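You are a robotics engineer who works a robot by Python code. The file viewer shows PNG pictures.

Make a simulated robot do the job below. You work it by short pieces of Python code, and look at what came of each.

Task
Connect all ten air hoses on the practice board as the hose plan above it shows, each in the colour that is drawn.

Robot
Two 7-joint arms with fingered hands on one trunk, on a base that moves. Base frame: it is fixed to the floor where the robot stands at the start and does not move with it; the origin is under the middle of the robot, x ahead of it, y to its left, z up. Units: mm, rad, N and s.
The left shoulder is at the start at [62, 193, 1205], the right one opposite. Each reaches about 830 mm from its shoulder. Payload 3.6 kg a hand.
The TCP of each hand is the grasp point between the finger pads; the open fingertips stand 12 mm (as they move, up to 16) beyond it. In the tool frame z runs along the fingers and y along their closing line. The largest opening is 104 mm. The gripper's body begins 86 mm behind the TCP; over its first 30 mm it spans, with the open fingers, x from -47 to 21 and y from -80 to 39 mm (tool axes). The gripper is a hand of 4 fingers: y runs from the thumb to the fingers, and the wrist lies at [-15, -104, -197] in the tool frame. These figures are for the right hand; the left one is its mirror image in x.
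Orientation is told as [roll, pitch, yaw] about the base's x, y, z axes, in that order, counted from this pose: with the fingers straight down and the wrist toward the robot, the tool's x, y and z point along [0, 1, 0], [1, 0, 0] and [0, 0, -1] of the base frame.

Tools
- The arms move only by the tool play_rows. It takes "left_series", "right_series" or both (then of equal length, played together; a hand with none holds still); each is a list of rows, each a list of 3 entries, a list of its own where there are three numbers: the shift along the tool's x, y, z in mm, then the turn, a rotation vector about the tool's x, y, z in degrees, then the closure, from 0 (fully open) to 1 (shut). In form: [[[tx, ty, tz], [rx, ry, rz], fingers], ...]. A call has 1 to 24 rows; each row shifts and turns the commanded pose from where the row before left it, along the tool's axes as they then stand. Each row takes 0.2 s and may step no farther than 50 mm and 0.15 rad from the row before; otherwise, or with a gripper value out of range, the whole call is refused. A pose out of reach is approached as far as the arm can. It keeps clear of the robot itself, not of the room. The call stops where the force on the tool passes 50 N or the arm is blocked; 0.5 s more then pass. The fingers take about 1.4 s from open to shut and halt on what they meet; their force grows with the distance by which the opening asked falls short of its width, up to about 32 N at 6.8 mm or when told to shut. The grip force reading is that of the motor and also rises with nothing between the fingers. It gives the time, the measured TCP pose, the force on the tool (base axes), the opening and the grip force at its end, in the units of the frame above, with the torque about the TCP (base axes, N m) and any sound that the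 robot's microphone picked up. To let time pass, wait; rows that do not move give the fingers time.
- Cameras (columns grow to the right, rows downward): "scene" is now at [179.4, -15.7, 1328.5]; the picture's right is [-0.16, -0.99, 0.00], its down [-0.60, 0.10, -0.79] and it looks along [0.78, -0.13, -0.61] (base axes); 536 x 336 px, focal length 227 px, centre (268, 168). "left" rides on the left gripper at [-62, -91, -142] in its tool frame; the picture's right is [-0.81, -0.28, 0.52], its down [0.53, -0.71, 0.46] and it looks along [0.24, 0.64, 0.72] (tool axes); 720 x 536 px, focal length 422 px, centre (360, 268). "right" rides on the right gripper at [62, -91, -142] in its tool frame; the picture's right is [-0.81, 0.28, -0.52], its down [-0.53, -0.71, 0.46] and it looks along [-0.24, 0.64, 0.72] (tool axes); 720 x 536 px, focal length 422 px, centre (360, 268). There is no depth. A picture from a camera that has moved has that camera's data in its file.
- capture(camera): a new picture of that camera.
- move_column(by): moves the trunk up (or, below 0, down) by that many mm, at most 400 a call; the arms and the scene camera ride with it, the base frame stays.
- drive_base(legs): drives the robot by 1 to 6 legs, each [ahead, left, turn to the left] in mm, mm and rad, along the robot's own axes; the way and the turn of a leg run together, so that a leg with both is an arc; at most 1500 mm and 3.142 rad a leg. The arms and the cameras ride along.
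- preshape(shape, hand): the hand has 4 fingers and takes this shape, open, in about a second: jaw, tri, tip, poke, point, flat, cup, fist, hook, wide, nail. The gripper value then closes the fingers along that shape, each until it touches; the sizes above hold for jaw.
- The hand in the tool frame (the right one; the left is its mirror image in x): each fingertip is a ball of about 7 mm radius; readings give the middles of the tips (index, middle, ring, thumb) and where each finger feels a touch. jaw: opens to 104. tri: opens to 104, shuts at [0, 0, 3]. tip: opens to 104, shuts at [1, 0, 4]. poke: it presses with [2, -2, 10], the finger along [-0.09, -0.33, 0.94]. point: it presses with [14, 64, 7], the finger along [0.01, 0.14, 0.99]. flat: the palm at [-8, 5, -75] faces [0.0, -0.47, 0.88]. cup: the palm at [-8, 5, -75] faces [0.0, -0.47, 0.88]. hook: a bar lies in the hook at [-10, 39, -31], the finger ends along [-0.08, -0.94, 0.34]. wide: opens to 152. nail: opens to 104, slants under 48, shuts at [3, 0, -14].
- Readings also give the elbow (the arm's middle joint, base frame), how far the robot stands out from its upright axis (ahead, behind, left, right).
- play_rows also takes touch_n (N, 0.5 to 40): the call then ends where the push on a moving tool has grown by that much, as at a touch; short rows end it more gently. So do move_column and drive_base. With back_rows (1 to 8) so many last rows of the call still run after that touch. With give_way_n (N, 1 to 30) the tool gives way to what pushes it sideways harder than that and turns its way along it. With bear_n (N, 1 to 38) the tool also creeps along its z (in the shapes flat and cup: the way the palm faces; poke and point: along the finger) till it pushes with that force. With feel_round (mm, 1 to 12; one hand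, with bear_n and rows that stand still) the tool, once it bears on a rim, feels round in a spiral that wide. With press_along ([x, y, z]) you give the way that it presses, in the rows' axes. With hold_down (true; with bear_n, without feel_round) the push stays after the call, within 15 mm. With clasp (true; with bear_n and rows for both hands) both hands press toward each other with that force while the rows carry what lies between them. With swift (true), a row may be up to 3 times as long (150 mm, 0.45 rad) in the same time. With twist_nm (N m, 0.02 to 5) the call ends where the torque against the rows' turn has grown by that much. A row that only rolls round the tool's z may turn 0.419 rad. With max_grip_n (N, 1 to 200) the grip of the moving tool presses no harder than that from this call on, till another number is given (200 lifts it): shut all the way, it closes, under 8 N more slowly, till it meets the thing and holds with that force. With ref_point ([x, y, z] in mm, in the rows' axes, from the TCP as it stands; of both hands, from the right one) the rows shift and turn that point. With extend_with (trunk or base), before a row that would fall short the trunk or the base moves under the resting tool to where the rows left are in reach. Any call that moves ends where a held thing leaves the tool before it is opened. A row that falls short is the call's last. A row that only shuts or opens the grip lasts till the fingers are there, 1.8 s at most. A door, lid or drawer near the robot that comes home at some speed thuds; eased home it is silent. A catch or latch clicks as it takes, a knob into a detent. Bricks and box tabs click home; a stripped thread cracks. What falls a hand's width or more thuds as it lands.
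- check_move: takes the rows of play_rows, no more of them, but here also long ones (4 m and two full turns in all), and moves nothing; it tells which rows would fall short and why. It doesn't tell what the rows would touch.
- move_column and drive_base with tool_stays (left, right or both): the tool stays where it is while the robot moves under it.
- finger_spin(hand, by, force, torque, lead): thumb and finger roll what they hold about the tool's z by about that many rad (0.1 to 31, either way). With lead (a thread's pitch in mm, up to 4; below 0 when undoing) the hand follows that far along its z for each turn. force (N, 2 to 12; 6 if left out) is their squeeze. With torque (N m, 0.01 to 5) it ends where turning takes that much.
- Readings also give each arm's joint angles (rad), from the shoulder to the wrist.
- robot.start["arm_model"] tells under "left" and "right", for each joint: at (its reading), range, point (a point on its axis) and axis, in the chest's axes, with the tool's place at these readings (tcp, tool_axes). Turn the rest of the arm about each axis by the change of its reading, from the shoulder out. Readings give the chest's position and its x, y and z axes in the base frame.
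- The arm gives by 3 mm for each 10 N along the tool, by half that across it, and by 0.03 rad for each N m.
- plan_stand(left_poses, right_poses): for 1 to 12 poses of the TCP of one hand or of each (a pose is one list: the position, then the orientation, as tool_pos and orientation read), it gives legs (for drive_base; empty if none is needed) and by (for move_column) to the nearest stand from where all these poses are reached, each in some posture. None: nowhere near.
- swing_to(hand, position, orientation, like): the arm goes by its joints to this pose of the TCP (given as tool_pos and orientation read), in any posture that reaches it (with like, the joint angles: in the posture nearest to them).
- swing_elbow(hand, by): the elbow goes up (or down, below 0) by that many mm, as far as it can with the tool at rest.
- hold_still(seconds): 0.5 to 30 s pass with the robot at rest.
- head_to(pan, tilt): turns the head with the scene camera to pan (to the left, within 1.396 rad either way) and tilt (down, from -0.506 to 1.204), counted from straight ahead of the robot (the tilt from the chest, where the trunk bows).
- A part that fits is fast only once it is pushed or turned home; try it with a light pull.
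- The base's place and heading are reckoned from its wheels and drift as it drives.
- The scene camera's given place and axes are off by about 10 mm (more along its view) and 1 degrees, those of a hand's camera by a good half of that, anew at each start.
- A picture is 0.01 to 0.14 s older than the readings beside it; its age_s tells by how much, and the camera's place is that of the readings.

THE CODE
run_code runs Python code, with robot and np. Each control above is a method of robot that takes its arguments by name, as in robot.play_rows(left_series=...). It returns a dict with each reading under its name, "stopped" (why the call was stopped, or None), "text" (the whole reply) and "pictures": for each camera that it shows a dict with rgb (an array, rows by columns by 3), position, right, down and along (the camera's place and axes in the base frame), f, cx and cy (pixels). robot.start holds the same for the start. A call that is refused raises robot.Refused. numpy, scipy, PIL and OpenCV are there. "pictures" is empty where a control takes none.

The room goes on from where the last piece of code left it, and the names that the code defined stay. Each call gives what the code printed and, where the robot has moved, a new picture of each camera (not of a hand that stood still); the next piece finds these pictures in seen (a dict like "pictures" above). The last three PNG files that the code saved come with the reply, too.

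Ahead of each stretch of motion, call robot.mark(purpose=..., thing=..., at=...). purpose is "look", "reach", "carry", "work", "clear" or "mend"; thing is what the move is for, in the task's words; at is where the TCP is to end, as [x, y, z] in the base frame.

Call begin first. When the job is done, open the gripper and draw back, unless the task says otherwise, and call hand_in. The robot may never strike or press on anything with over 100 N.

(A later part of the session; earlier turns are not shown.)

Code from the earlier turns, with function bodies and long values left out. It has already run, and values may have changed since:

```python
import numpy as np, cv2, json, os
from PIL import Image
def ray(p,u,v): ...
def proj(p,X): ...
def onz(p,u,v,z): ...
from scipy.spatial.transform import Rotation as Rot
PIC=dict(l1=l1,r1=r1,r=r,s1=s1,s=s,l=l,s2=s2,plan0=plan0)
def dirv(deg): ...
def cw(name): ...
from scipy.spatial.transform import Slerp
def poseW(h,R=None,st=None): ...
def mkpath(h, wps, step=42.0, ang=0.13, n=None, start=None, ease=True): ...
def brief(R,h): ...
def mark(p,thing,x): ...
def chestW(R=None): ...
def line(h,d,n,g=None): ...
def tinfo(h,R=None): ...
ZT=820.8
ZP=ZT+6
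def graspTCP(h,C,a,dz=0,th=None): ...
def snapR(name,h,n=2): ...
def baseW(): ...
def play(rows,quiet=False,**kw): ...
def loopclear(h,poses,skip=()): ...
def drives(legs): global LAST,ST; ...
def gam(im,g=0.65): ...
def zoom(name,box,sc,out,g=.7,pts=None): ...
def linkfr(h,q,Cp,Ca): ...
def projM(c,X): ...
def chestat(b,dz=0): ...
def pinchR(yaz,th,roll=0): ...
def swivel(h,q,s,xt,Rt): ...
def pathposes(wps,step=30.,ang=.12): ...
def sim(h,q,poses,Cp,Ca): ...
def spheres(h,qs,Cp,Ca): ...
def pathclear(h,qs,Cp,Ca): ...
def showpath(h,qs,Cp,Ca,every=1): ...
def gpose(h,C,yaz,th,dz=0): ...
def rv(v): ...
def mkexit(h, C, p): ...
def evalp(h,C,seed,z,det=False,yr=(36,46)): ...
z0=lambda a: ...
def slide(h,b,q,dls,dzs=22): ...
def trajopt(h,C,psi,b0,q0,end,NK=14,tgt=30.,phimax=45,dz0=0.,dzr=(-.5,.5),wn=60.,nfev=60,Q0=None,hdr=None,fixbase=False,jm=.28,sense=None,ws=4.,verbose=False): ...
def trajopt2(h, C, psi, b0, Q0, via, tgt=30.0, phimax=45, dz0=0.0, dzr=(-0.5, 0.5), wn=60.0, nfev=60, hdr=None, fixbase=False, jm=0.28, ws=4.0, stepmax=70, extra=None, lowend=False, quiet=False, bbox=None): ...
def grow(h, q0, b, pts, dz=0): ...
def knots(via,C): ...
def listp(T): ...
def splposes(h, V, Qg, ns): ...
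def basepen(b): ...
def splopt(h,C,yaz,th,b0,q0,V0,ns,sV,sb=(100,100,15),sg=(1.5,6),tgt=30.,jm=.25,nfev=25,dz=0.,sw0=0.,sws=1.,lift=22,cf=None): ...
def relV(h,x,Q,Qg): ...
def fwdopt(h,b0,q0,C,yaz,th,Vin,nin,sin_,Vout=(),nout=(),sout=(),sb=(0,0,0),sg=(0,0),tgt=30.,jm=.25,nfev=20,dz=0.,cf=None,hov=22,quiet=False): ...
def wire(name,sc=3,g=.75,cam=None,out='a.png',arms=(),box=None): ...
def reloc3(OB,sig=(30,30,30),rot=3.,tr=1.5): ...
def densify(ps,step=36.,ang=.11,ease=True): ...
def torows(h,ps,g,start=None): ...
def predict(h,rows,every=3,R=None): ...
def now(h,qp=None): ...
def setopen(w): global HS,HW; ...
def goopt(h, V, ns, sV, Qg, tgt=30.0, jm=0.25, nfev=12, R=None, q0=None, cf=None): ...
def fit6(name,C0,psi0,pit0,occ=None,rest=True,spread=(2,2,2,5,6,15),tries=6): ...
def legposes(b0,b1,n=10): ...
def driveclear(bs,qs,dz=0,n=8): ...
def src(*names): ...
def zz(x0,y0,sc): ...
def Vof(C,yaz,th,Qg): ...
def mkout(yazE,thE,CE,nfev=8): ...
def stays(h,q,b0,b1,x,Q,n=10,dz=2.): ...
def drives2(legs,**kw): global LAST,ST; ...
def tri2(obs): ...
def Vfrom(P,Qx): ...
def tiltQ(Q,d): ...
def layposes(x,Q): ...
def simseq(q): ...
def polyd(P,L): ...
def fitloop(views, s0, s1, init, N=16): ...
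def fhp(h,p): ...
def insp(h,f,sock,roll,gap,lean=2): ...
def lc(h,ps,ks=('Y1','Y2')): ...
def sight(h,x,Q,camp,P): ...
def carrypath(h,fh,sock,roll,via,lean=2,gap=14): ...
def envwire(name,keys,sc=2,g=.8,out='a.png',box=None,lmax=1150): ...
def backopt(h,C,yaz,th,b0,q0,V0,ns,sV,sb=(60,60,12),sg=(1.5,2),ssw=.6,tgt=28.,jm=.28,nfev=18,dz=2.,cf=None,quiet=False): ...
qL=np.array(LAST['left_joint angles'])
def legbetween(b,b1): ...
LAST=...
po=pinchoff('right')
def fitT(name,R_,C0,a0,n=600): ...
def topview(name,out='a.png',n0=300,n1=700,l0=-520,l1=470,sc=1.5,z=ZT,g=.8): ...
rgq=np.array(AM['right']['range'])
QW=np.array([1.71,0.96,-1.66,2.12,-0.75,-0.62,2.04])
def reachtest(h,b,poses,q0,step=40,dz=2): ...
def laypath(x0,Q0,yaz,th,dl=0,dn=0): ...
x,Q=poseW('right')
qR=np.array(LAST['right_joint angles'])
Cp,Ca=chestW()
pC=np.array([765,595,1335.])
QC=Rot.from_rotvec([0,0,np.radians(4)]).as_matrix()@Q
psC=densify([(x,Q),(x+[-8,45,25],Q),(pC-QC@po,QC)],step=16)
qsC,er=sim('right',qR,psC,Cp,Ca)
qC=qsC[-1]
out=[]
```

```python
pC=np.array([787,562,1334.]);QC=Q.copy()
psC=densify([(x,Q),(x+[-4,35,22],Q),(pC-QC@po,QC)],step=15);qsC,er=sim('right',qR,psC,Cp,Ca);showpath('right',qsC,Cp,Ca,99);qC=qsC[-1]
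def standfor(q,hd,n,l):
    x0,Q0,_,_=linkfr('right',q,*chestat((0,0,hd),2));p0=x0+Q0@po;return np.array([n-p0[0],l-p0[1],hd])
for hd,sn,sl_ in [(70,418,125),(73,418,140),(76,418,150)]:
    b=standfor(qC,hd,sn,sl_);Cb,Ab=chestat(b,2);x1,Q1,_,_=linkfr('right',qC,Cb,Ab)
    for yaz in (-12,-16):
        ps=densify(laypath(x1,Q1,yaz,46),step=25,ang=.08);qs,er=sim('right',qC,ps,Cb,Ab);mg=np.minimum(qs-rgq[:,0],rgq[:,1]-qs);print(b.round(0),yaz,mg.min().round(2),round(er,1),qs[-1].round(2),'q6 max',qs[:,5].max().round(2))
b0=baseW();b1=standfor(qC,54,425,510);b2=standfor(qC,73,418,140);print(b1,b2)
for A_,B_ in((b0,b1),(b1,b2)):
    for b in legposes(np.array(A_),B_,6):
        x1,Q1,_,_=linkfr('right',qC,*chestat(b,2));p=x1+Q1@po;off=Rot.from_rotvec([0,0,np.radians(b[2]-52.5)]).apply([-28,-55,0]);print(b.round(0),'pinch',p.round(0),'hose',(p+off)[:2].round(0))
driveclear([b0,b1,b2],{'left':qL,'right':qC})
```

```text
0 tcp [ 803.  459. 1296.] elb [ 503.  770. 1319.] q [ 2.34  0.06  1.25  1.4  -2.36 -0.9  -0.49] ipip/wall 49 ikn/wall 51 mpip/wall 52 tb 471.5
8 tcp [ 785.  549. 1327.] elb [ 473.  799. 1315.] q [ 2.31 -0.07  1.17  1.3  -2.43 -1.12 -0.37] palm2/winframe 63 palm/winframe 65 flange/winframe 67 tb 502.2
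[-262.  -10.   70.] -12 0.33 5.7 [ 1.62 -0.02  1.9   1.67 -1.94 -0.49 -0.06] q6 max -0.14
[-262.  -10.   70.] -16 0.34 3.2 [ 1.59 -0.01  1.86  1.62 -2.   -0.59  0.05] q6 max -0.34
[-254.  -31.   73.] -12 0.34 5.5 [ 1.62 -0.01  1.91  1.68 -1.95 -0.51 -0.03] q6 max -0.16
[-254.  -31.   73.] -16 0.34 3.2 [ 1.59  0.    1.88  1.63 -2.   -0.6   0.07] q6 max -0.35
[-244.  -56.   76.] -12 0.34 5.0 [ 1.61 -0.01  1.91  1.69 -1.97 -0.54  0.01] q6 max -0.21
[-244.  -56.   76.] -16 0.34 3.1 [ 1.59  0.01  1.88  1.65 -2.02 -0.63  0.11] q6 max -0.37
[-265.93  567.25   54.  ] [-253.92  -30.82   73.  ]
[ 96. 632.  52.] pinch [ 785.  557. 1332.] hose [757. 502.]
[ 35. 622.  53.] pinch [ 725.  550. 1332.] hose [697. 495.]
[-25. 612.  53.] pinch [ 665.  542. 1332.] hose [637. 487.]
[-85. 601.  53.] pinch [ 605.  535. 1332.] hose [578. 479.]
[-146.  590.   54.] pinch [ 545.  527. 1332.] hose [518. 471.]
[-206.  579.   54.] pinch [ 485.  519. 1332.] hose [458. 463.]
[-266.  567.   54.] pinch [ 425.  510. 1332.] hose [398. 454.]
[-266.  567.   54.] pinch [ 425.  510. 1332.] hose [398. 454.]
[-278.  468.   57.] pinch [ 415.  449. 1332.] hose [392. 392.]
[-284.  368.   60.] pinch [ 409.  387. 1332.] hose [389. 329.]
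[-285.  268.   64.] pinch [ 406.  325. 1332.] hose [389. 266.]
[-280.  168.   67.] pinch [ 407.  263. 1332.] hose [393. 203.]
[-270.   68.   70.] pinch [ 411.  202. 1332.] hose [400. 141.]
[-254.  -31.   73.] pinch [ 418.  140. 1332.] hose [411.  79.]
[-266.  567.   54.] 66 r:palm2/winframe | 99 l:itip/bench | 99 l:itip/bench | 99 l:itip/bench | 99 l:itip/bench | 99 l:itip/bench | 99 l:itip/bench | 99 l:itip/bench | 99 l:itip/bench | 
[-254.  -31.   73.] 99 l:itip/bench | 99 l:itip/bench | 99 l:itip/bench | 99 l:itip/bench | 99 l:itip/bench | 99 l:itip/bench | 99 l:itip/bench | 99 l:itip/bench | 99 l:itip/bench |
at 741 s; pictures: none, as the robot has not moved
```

```python
rows=torows('right',psC,1.);qp=predict('right',rows,0)
mark('carry','black hose to the front of the bench',[383,-27,843])
if 'every row' in robot.check_move(right_series=rows)['text']:
    R=play({'right':rows},max_grip_n=6);tinfo('right');now('right',qp[-1]);snapR('k14r','right');snapR('k14s','scene');zoom('k14s',(200,0,440,336),4,'a.png',g=.75)
```

```text
least clearance 49.9 rail 460.5 bench 99.0 joint margin 0.33 err 0.3
right t 743.2 tcp [ 785.2  549.7 1327.4] yaw/pitch [ 43.6 -75.8] F [ 1.   0.1 -0.2] w 3.5 gf 3.9 stop None
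    right_touch: [[0.8, 2.2, -14.8], [-4.4, 1.8, -31.7], -, [0.5, -5.1, -15.7]]
    right joints allow a turn about the tool's z of: [1.396, -1.396]
    stops so far: 1, the hardest at 57 N
  tips W [ 795.7  560.8 1334.8] [ 778.5  565.8 1333.6] tool [4.0, 7.3, -14.8] [2.9, -10.6, -14.9] M [ 0.   -0.02 -0.03]
0 tcp [ 783.  551. 1328.] elb [ 485.  797. 1293.] q [ 2.22 -0.03  1.03  1.29 -2.27 -1.2  -0.45] palm2/winframe 64 palm/winframe 65 flange/winframe 69 tb 502.9
  joints - predicted [-0.09  0.04 -0.14  0.    0.16 -0.07 -0.08] elbow off 27.3
at 744 s; pictures: scene, right, a.png
```

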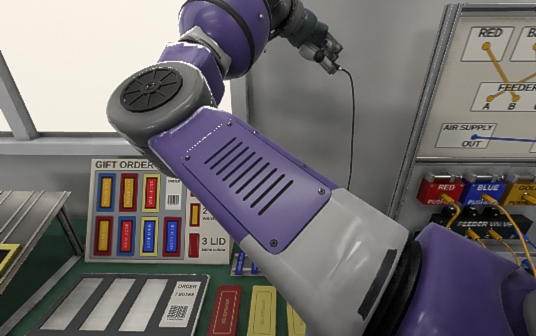

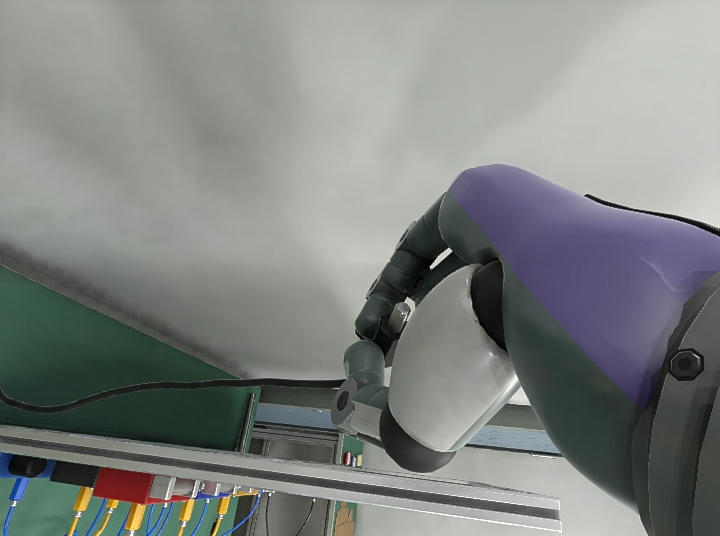

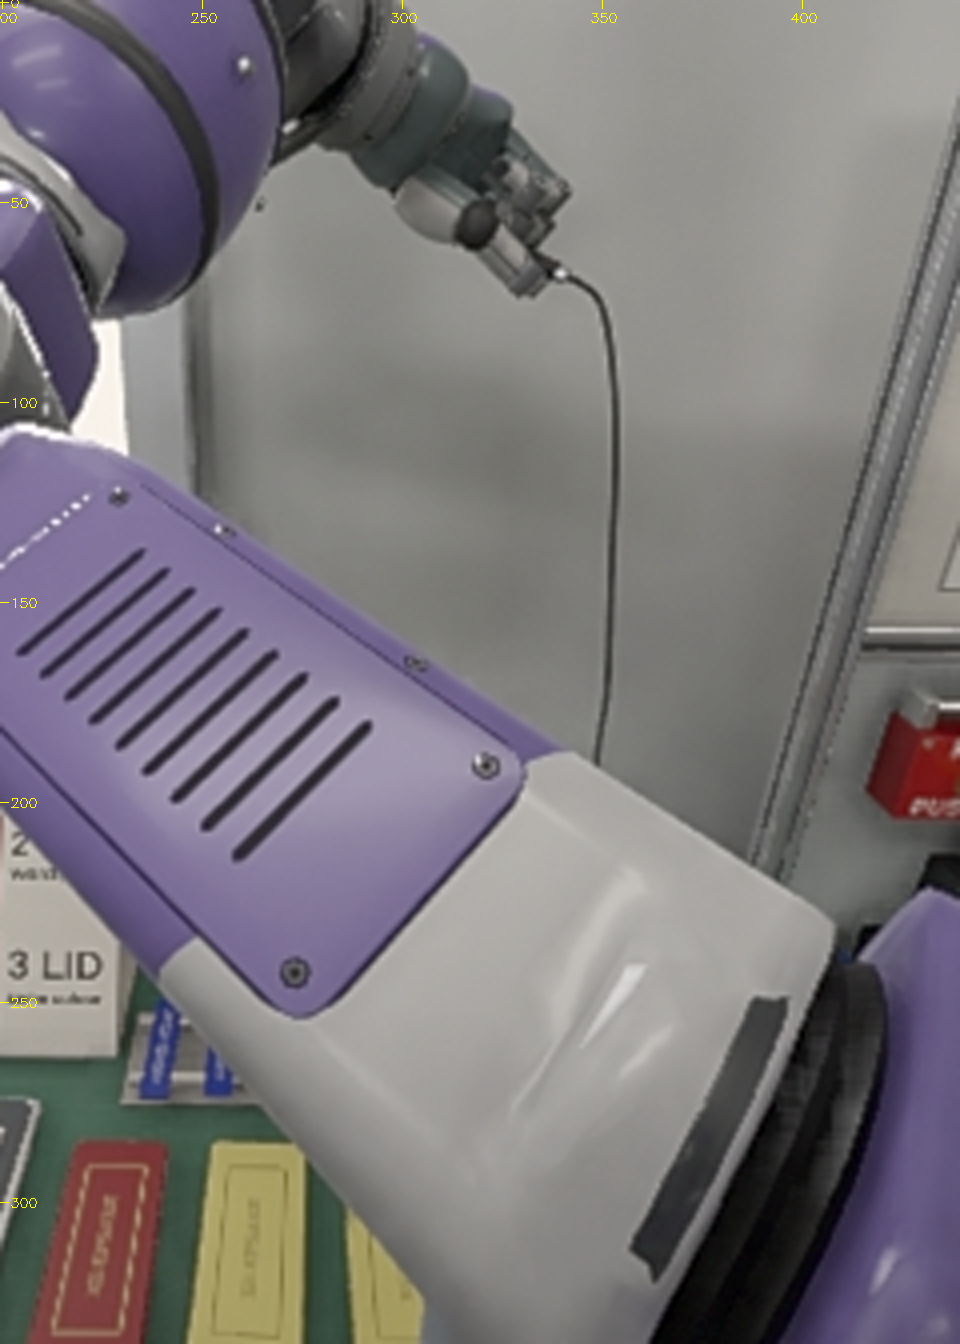

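```python
qC=np.array(LAST['right_joint angles']);b1=standfor(qC,54,425,510);b2=standfor(qC,73,412,140);print(b1,b2)
R=drives([legbetween(baseW(),b1),legbetween(b1,b2)]);brief(R,'right');tinfo('right');now('right')
snapR('k15r','right');snapR('k15s','scene');wire('k15s',sc=3)
```

```text
[-266.1   564.59   54.  ] [-259.22  -33.39   73.  ]
drive None [-256.8  -43.1   74.3]
right t 754.2 tcp [ 410.7  132.2 1328.2] yaw/pitch [ 65.2 -76. ] F [0.1 0.4 0.3] w 0.0 gf 4.1 stop None
    right_touch: [-, [-4.4, 5.7, -30.3], -, -]
    stops so far: 1, the hardest at 57 N
  tips W [ 412.9  145.4 1334.9] [ 401.4  145.4 1335.7] tool [3.6, 3.6, -14.0] [2.4, -7.7, -15.9] M [ 0.04 -0.01  0.01]
0 tcp [ 411.  132. 1327.] elb [  42.  251. 1294.] q [ 2.22 -0.03  1.03  1.3  -2.27 -1.2  -0.45] itip/bench 99 ikn/bench 99 palm/bench 99 tb 502.7
at 755 s; pictures: scene, right, left, a.png
```

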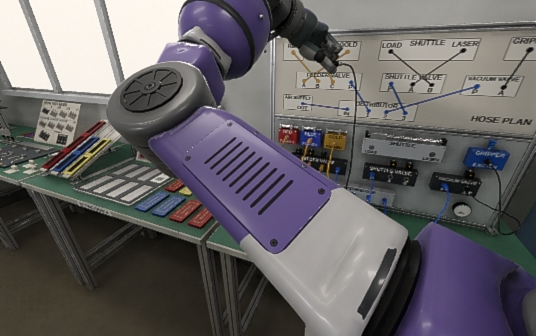

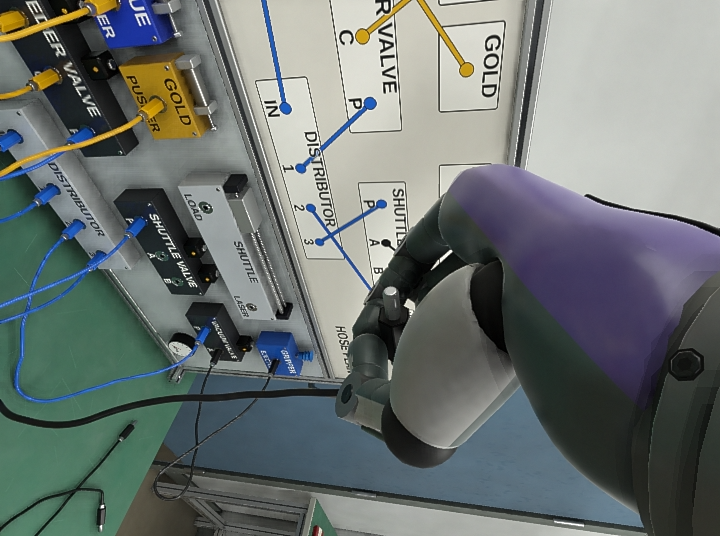

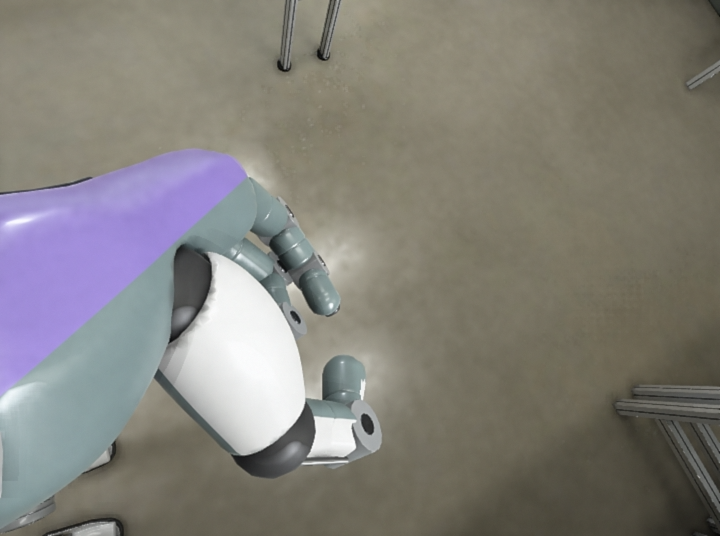

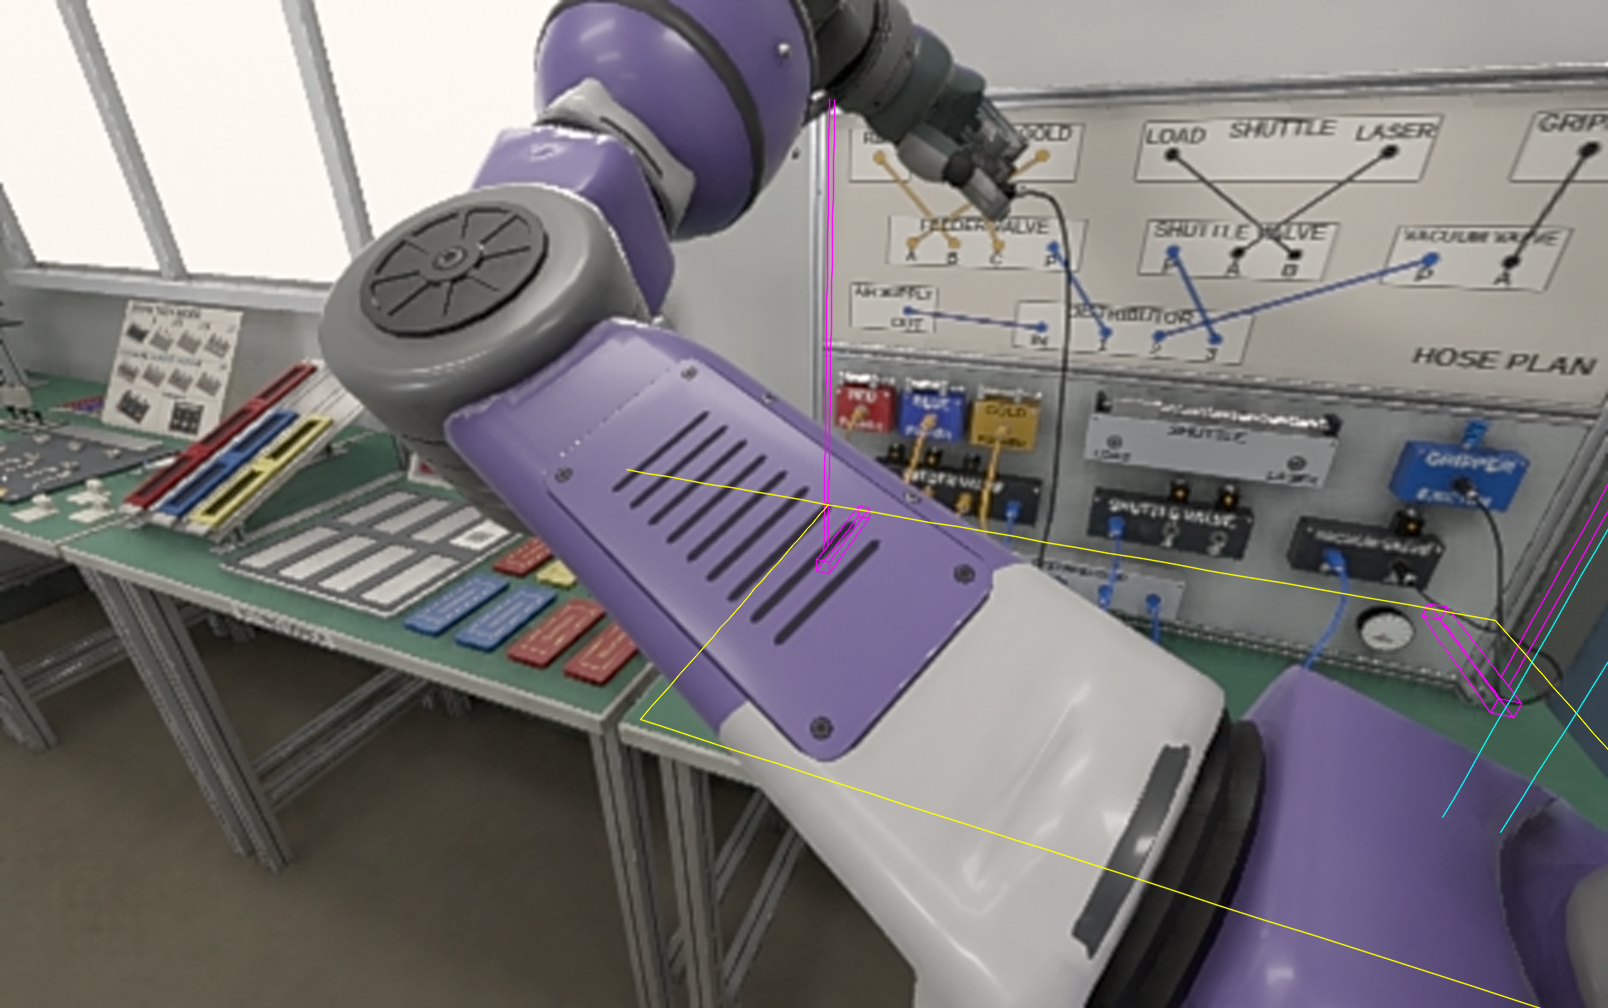

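```python
f=zz(0,0,3);zoom('k15r',(130,180,290,330),7,'a.png')
_=reloc3([('k15s',f(1114,441),'LOAD'),('k15s',f(1296,463),'LASER'),('k15s',f(1170,531),'sA'),('k15s',f(1216,539),'sB'),('k15r',np.array([206,208.]),'LOAD'),('k15r',np.array([252,307.]),'LASER'),('k15r',np.array([163,256.]),'sA'),('k15r',np.array([177,282.]),'sB'),('k15s',f(622,724),(320,469,ZT)),('k15s',f(815,250),('n0',394,None))])
wire('k15s',sc=3,out='b.png');now('right')
cs=cw('k15s');cr=cw('k15r')
RP=np.array([[335,393],[270,394],[200,397],[150,403],[100,414],[50,424],[20,418],[0,403]],float)
for uv in [(353,72),(356,100),(354,130),(351,160),(347,187)]:
    o,d=ray(cs,*uv);best=None
    for t in np.arange(450,950,1.):
        X=o+d/np.linalg.norm(d)*t;p=proj(cr,X);e=np.abs(np.interp(p[0],RP[::-1,0],RP[::-1,1])-p[1])
        if best is None or e<best[0]: best=(e,X,p)
    print(uv,best[0].round(1),best[1].round(0),best[2].round(0))
```

```text
base [-256.8  -43.1   74.3] -> [-254.6  -44.8   73. ] resid [1.  0.2 0.8 1.6 0.2 0.3 0.2 0.8 3.9 4.3] cam [-0.9 -2.4  1.4  0.8  0.1  0.7  0.5 -0.3 -1.3 -0.8 -0.1  0.6]
0 tcp [ 417.  115. 1327.] elb [  51.  242. 1294.] q [ 2.22 -0.03  1.03  1.3  -2.27 -1.2  -0.45] itip/bench 99 thenar/bench 99 tmcp/bench 99 tb 502.7
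(353, 72) 0.1 [ 412.   88. 1331.] [371. 393.]
(356, 100) 0.8 [ 414.   73. 1275.] [270. 395.]
(354, 130) 0.5 [ 407.   67. 1210.] [161. 402.]
(351, 160) 0.7 [ 389.   62. 1142.] [ 48. 423.]
(347, 187) 0.3 [ 395.   61. 1066.] [-44. 403.]
at 755 s; pictures: a.png, b.png
```

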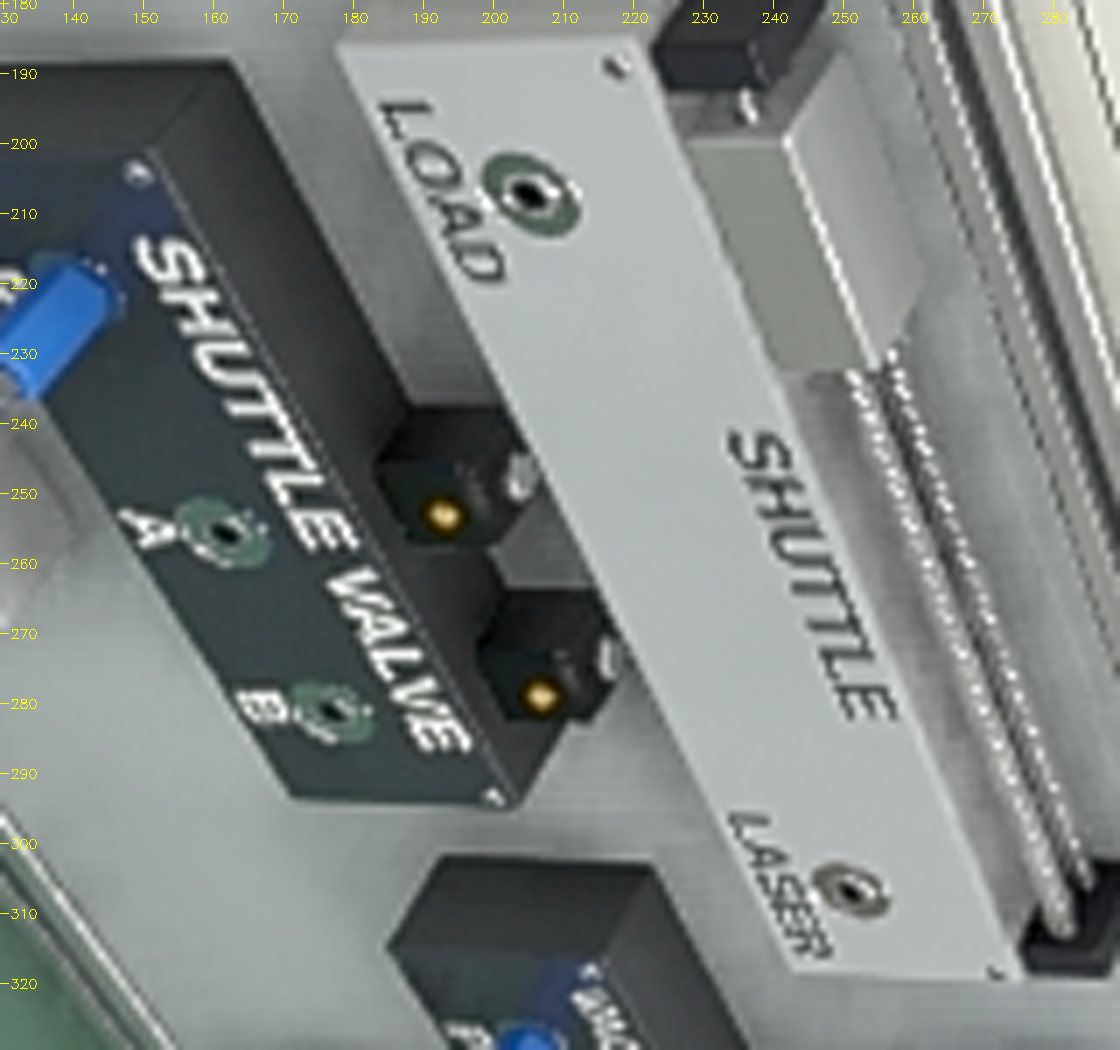

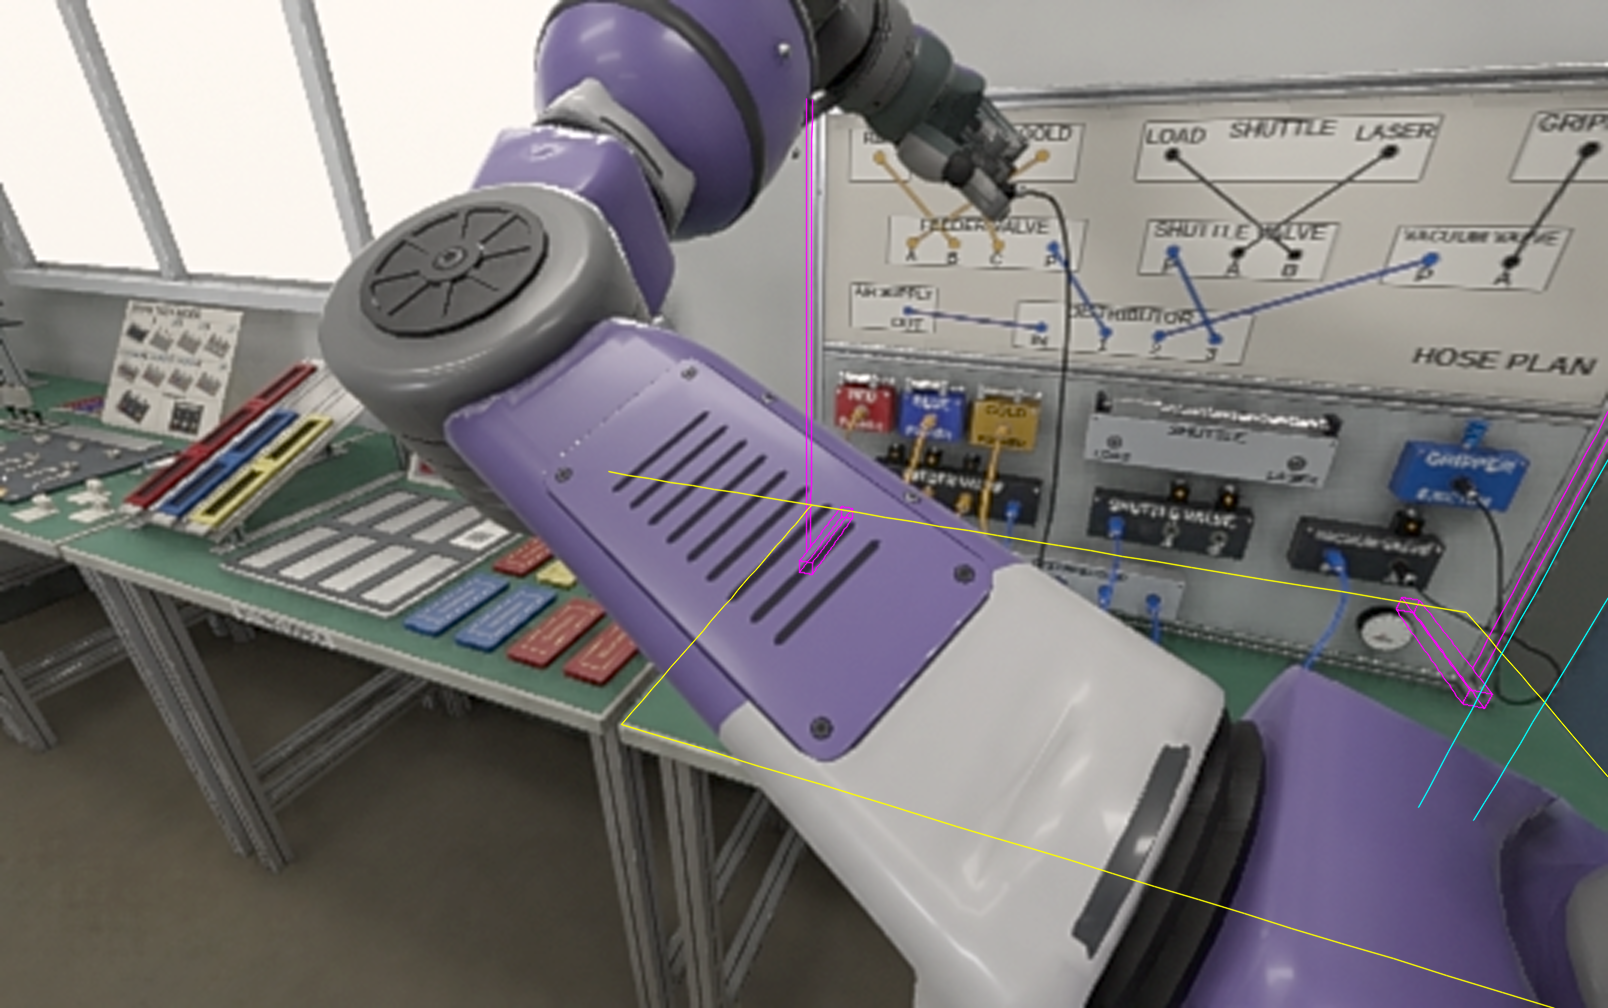

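```python
x,Q=poseW('right');Qe=pinchR(-16,46);sl=Slerp([0,1],Rot.from_matrix([Q,Qe]))
WL=[([434,150,1265],.15),([440,35,1125],.55),([430,-85,1000],.85),([402,-108,940],1),([388,-66,885],1),([385,-20,850],1)]
LP=[(x,Q)]+[(np.array(p,float)-sl(f).as_matrix()@po,sl(f).as_matrix()) for p,f in WL]
ps=densify(LP,step=20,ang=.07);rowsA=torows('right',ps,1.);print(len(rowsA));qp=predict('right',rowsA,4);print(loopclear('right',ps))
k=int(np.argmin([abs(p[2]-1110) for p,_ in ps]));print(k,ps[k][0])
print(robot.check_move(right_series=rowsA[:24])['text'][:300])
```

```text
33
0 tcp [ 420.  121. 1319.] elb [  53.  243. 1289.] q [ 2.21 -0.02  1.04  1.28 -2.26 -1.2  -0.42] rtip/bench 99 mtip/bench 99 ikn/bench 99 tb 494.1
4 tcp [ 436.  136. 1247.] elb [  64.  248. 1249.] q [ 2.08  0.    1.1   1.26 -2.23 -1.21 -0.28] itip/bench 99 mtip/bench 99 rtip/bench 99 tb 423.5
8 tcp [ 439.   95. 1185.] elb [  64.  250. 1215.] q [ 1.98  0.    1.18  1.44 -2.16 -1.1  -0.3 ] itip/loopY 86 idip/loopY 86 ttip/loopY 90 tb 362.0
12 tcp [ 440.   31. 1126.] elb [  74.  245. 1189.] q [ 1.9   0.03  1.3   1.61 -2.06 -0.95 -0.37] back1/loopY 73 palm/loopY 82 thenar/loopY 83 tb 304.1
16 tcp [ 438.  -27. 1069.] elb [  89.  236. 1167.] q [ 1.85  0.08  1.44  1.72 -1.94 -0.82 -0.44] cam/loopY 78 palm2/loopY 79 flange/loopY 83 tb 248.3
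20 tcp [ 432.  -83. 1013.] elb [ 108.  221. 1147.] q [ 1.79  0.16  1.59  1.77 -1.8  -0.69 -0.51] cam/loopY 90 drum2/loopY 90 mtip/bench 99 tb 193.0
24 tcp [ 407. -117.  948.] elb [ 110.  211. 1119.] q [ 1.71  0.17  1.75  1.82 -1.69 -0.59 -0.53] itip/bench 99 mtip/bench 99 rtip/bench 99 tb 128.9
28 tcp [387. -86. 885.] elb [  76.  214. 1079.] q [ 1.58  0.07  1.81  1.76 -1.75 -0.61 -0.27] itip/bench 99 rtip/bench 99 ikn/bench 99 tb 65.6
32 tcp [383. -32. 842.] elb [  49.  210. 1051.] q [ 1.48 -0.02  1.76  1.6  -1.88 -0.72  0.05] cam/bench 60 palm2/bench 89 camarm/bench 91 tb 22.9
  least clearance 72.4 rail 392.0 bench 60.4 joint margin 0.38 err 1.2
{'Y1': (201, 32), 'B2': (113, 32), 'B1': (128, 32), 'B3': (99, 27), 'Y2': (162, 32), 'K1': (180, 25), 'B4': (24, 32)}
13 [ 439.66   17.04 1111.17]
every row is in reach
right fingertips at the last pose, as now bent (base frame): [[645.0, -12.0, 972.0], [656.0, 9.0, 1009.0], [650.0, 6.0, 1026.0], [637.0, -3.0, 974.0]]
at 759 s; pictures: scene
```

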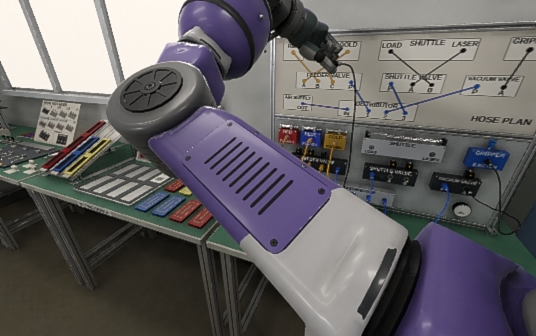

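```python
mark('carry','black hose onto the mat',ps[-1][0])
R=play({'right':rowsA[:17]},max_grip_n=6);now('right',qp[16]);snapR('k16r','right');snapR('k16s','scene')
Image.fromarray(cv2.resize(gam(PIC['k16s']['rgb'],.8),None,fx=3,fy=3,interpolation=cv2.INTER_CUBIC)).save('a.png')
```

```text
right t 763.0 tcp [ 438.9  -27.  1067. ] yaw/pitch [ 70.4 -74.7] F [0.2 1.  0.3] w 0.0 gf 4.3 stop None
    right_touch: [-, [-4.2, 3.8, -30.8], -, -]
    right joints allow a turn about the tool's z of: [1.745, -2.443]
    stops so far: 1, the hardest at 57 N
0 tcp [ 439.  -28. 1067.] elb [  90.  235. 1163.] q [ 1.83  0.09  1.43  1.71 -1.94 -0.83 -0.43] palm2/loopY 77 cam/loopY 77 flange/loopY 81 tb 246.2
  joints - predicted [-0.01  0.   -0.   -0.01  0.   -0.01  0.01] elbow off 3.6
at 763 s; pictures: scene, right, a.png
```

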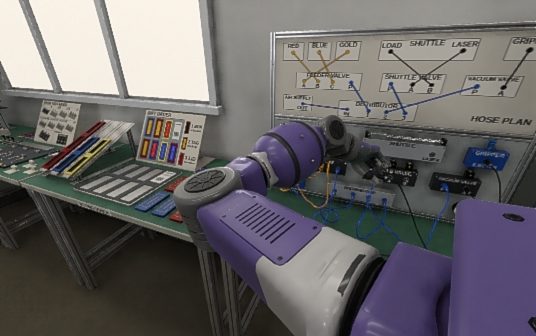

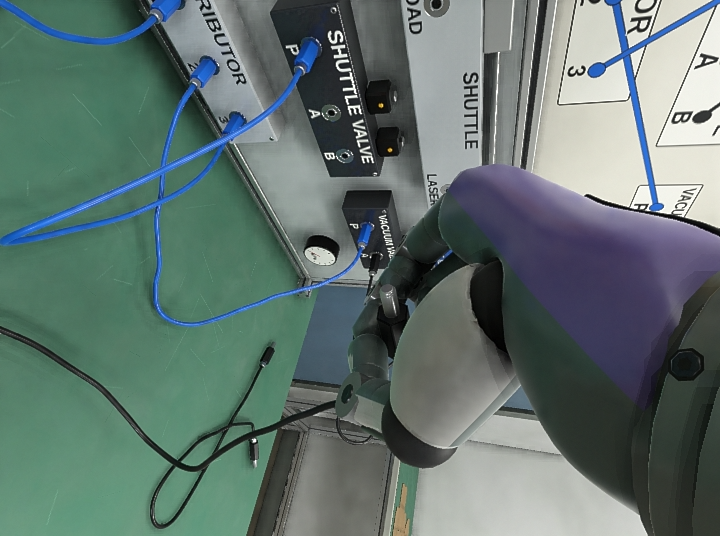

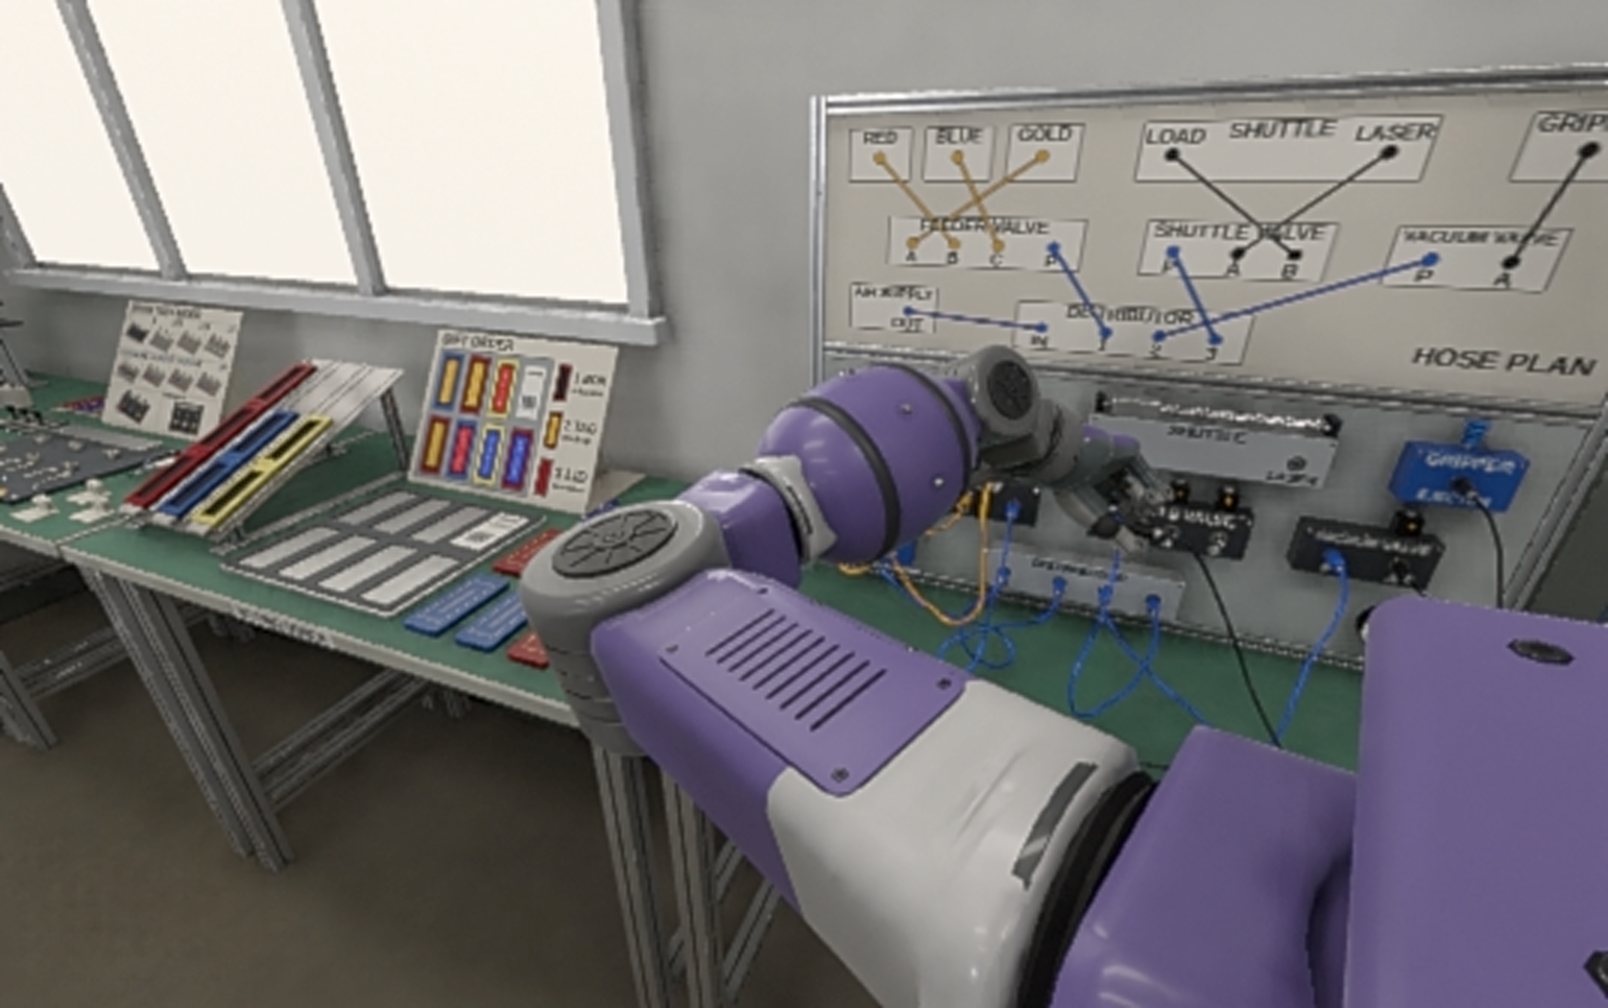

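```python
cs=cw('k16s');cr=cw('k16r')
RP=np.array([[335,403],[300,415],[270,427],[230,447],[205,465],[188,469],[170,460],[140,431],[100,388],[50,355],[0,328]],float)
def matchcurve(cs,uvs,cr,RP,t0=400,t1=950):
    D=np.vstack([np.linspace(a,b,20) for a,b in zip(RP[:-1],RP[1:])])
    for uv in uvs:
        o,d=ray(cs,*uv);d=d/np.linalg.norm(d);X=o+d*np.arange(t0,t1,1.)[:,None];p,_=projM(cr,X);e=np.linalg.norm(p[:,None]-D[None],axis=2).min(1);i=e.argmin();print(uv,e[i].round(1),X[i].round(0),p[i].round(0))
matchcurve(cs,[(400,185),(408,205),(416,225),(426,247),(385,255)],cr,RP)
print([onz(cr,*p,ZT+2).round(0) for p in RP[-4:]]);print('K2',[onz(cr,*p,ZT+3).round(0) for p in [(268,352),(254,455),(160,527),(152,505),(180,515),(228,428)]])
```

```text
(400, 185) 52.9 [ 434.  -61. 1076.] [386. 389.]
(408, 205) 0.2 [ 424.  -88. 1030.] [311. 411.]
(416, 225) 0.3 [ 411. -113.  986.] [253. 435.]
(426, 247) 0.4 [ 391. -142.  942.] [205. 465.]
(385, 255) 0.6 [428. -72. 852.] [ 58. 360.]
[array([ 412., -207.,  823.]), array([ 430., -142.,  823.]), array([435., -87., 823.]), array([436., -46., 823.])]
K2 [array([ 565., -383.,  824.]), array([ 436., -437.,  824.]), array([ 340., -291.,  824.]), array([ 357., -265.,  824.]), array([ 353., -316.,  824.]), array([ 450., -349.,  824.])]
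at 763 s; pictures: none, as the robot has not moved
```

```python
x,Q=poseW('right');sl=Slerp([0,1],Rot.from_matrix([Q,Qe]))
WL=[([426,-36,990],.6),([400,-36,915],1),([388,-18,852],1)]
ps=densify([(x,Q)]+[(np.array(p,float)-sl(f).as_matrix()@po,sl(f).as_matrix()) for p,f in WL],step=19,ang=.07);rows=torows('right',ps,1.);qp=predict('right',rows,0);print(loopclear('right',ps))
if 'every row' in robot.check_move(right_series=rows)['text']:
    mark('carry','black hose onto the mat',ps[-1][0]-[0,0,14])
    R=play({'right':rows},max_grip_n=6);now('right',qp[-1]);tinfo('right');snapR('k17r','right');zoom('k17r',(280,240,480,440),5,'a.png',g=.65)
```

```text
least clearance 71.6 rail 403.9 bench 61.8 joint margin 0.39 err 0.8
{'Y1': (197, 13), 'B2': (110, 13), 'B1': (125, 13), 'B3': (117, 10), 'Y2': (158, 6), 'K1': (251, 6), 'B4': (20, 13)}
right t 766.6 tcp [383.3 -29.2 845. ] yaw/pitch [ 75.3 -73.9] F [-0.3  0.4  0.5] w 0.0 gf 3.9 stop None
    right_touch: [-, [-5.5, 2.8, -29.9], -, -]
    right joints allow a turn about the tool's z of: [1.396, -2.443]
    stops so far: 1, the hardest at 57 N
0 tcp [385. -30. 845.] elb [  46.  205. 1041.] q [ 1.44 -0.02  1.71  1.6  -1.83 -0.77  0.01] cam/bench 63 flange/loopY 90 palm2/loopY 91 tb 26.1
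  joints - predicted [-0.   -0.01 -0.01  0.01  0.02 -0.   -0.02] elbow off 2.0
  tips W [390.2 -18.1 852.1] [379.5 -14.5 854.4] tool [3.6, 3.6, -14.0] [2.4, -7.7, -15.9] M [-0.01  0.01  0.  ]
at 767 s; pictures: scene, right, a.png
```

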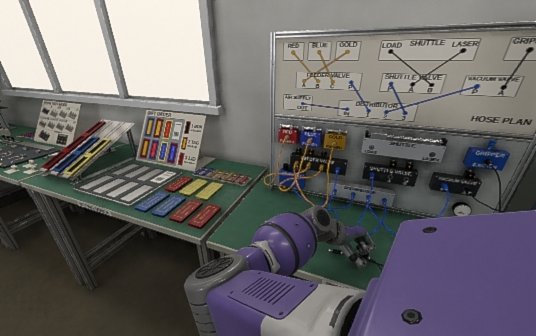

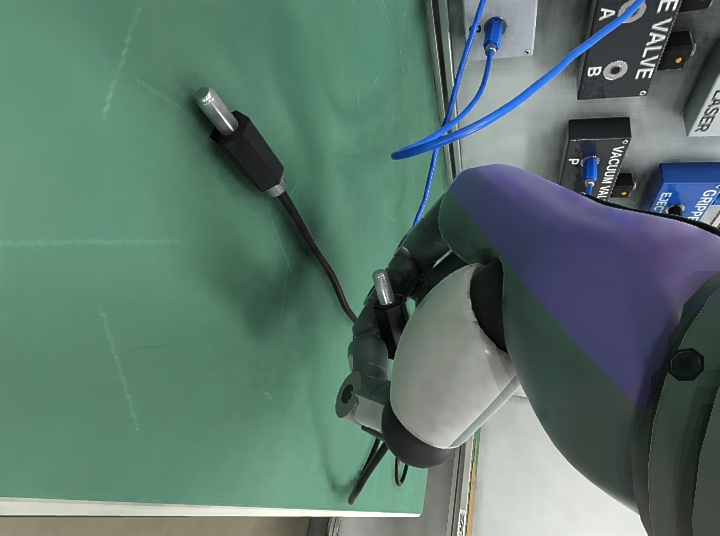

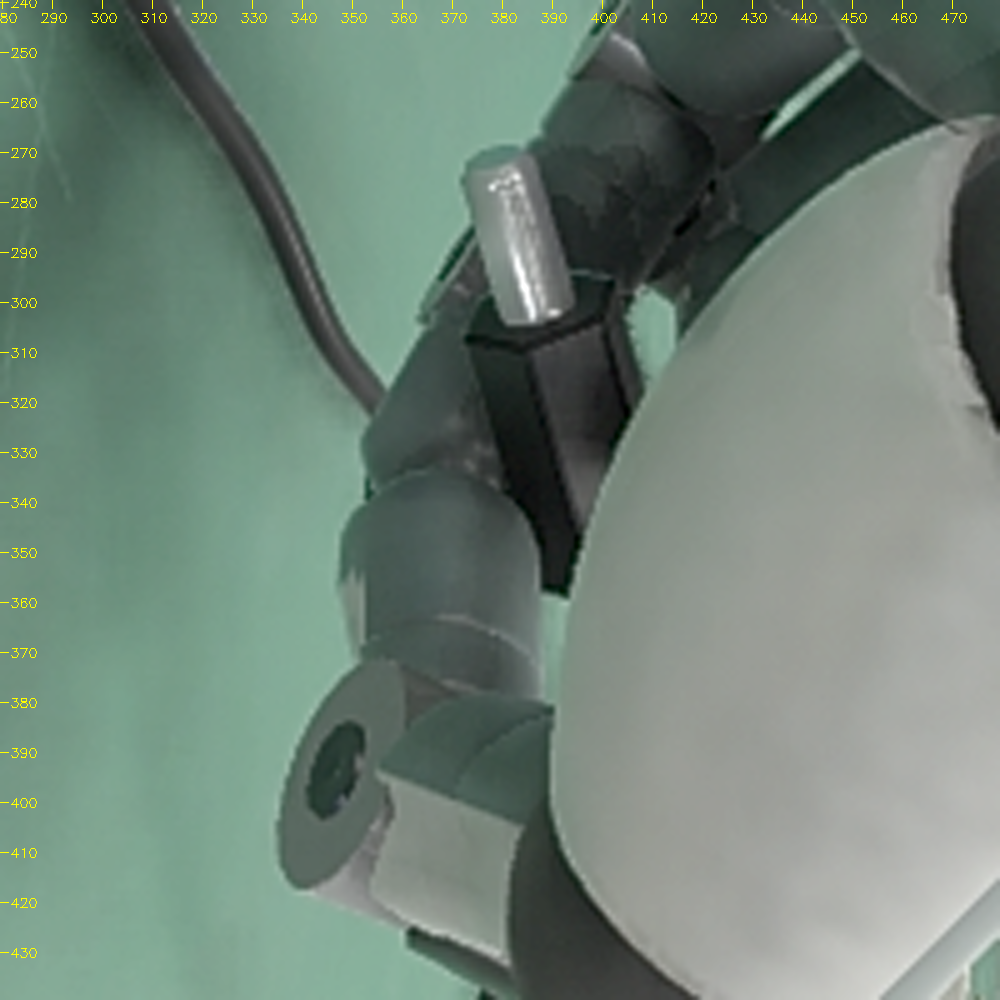

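```python
cr=cw('k17r');print('tail',onz(cr,247,152,ZP),onz(cr,204,95,ZP),'U',onz(cr,351,502,ZT+6),'edge',onz(cr,300,507,ZT))
R=play({'right':line('right',(8,5,-20),3)+[[[0,0,0],[0,0,0],.77]]});tinfo('right')
mark('clear','black hose',[380,20,960])
x,Q=poseW('right');R=play({'right':mkpath('right',[(x+[0,3,30],Q,.77),(x+[-15,30,110],Q,.77)],step=30)});snapR('k18r','right');now('right')
```

```text
tail [413.31  61.59 826.8 ] [412.06  83.65 826.8 ] U [ 321.43 -124.46  826.8 ] edge [316.85 -64.89 820.8 ]
right t 768.2 tcp [392.1 -25.3 827.1] yaw/pitch [ 75.4 -73.9] F [ 0.2 -0.5  0.1] w 24.9 gf 0.1 stop None
    right joints allow a turn about the tool's z of: [1.222, -2.269]
    stops so far: 1, the hardest at 57 N
  tips W [414.6 -20.2 834.2] [376.1  -8.3 835.8] tool [2.4, 20.3, -12.8] [2.2, -20.0, -14.7] M [-0.02 -0.01 -0.05]
right t 769.7 tcp [376.4   6.1 935.4] yaw/pitch [ 75.4 -73.9] F [ 1.3  0.5 -1. ] w 25.2 gf 0.1 stop None
    right joints allow a turn about the tool's z of: [1.571, -2.793]
    stops so far: 1, the hardest at 57 N
0 tcp [377.   6. 934.] elb [  39.  248. 1128.] q [ 1.75 -0.08  1.73  1.73 -2.11 -0.73 -0.  ] palm/loopY 76 palm2/loopY 78 back1/loopY 78 tb 115.2
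at 770 s; pictures: scene, right
```

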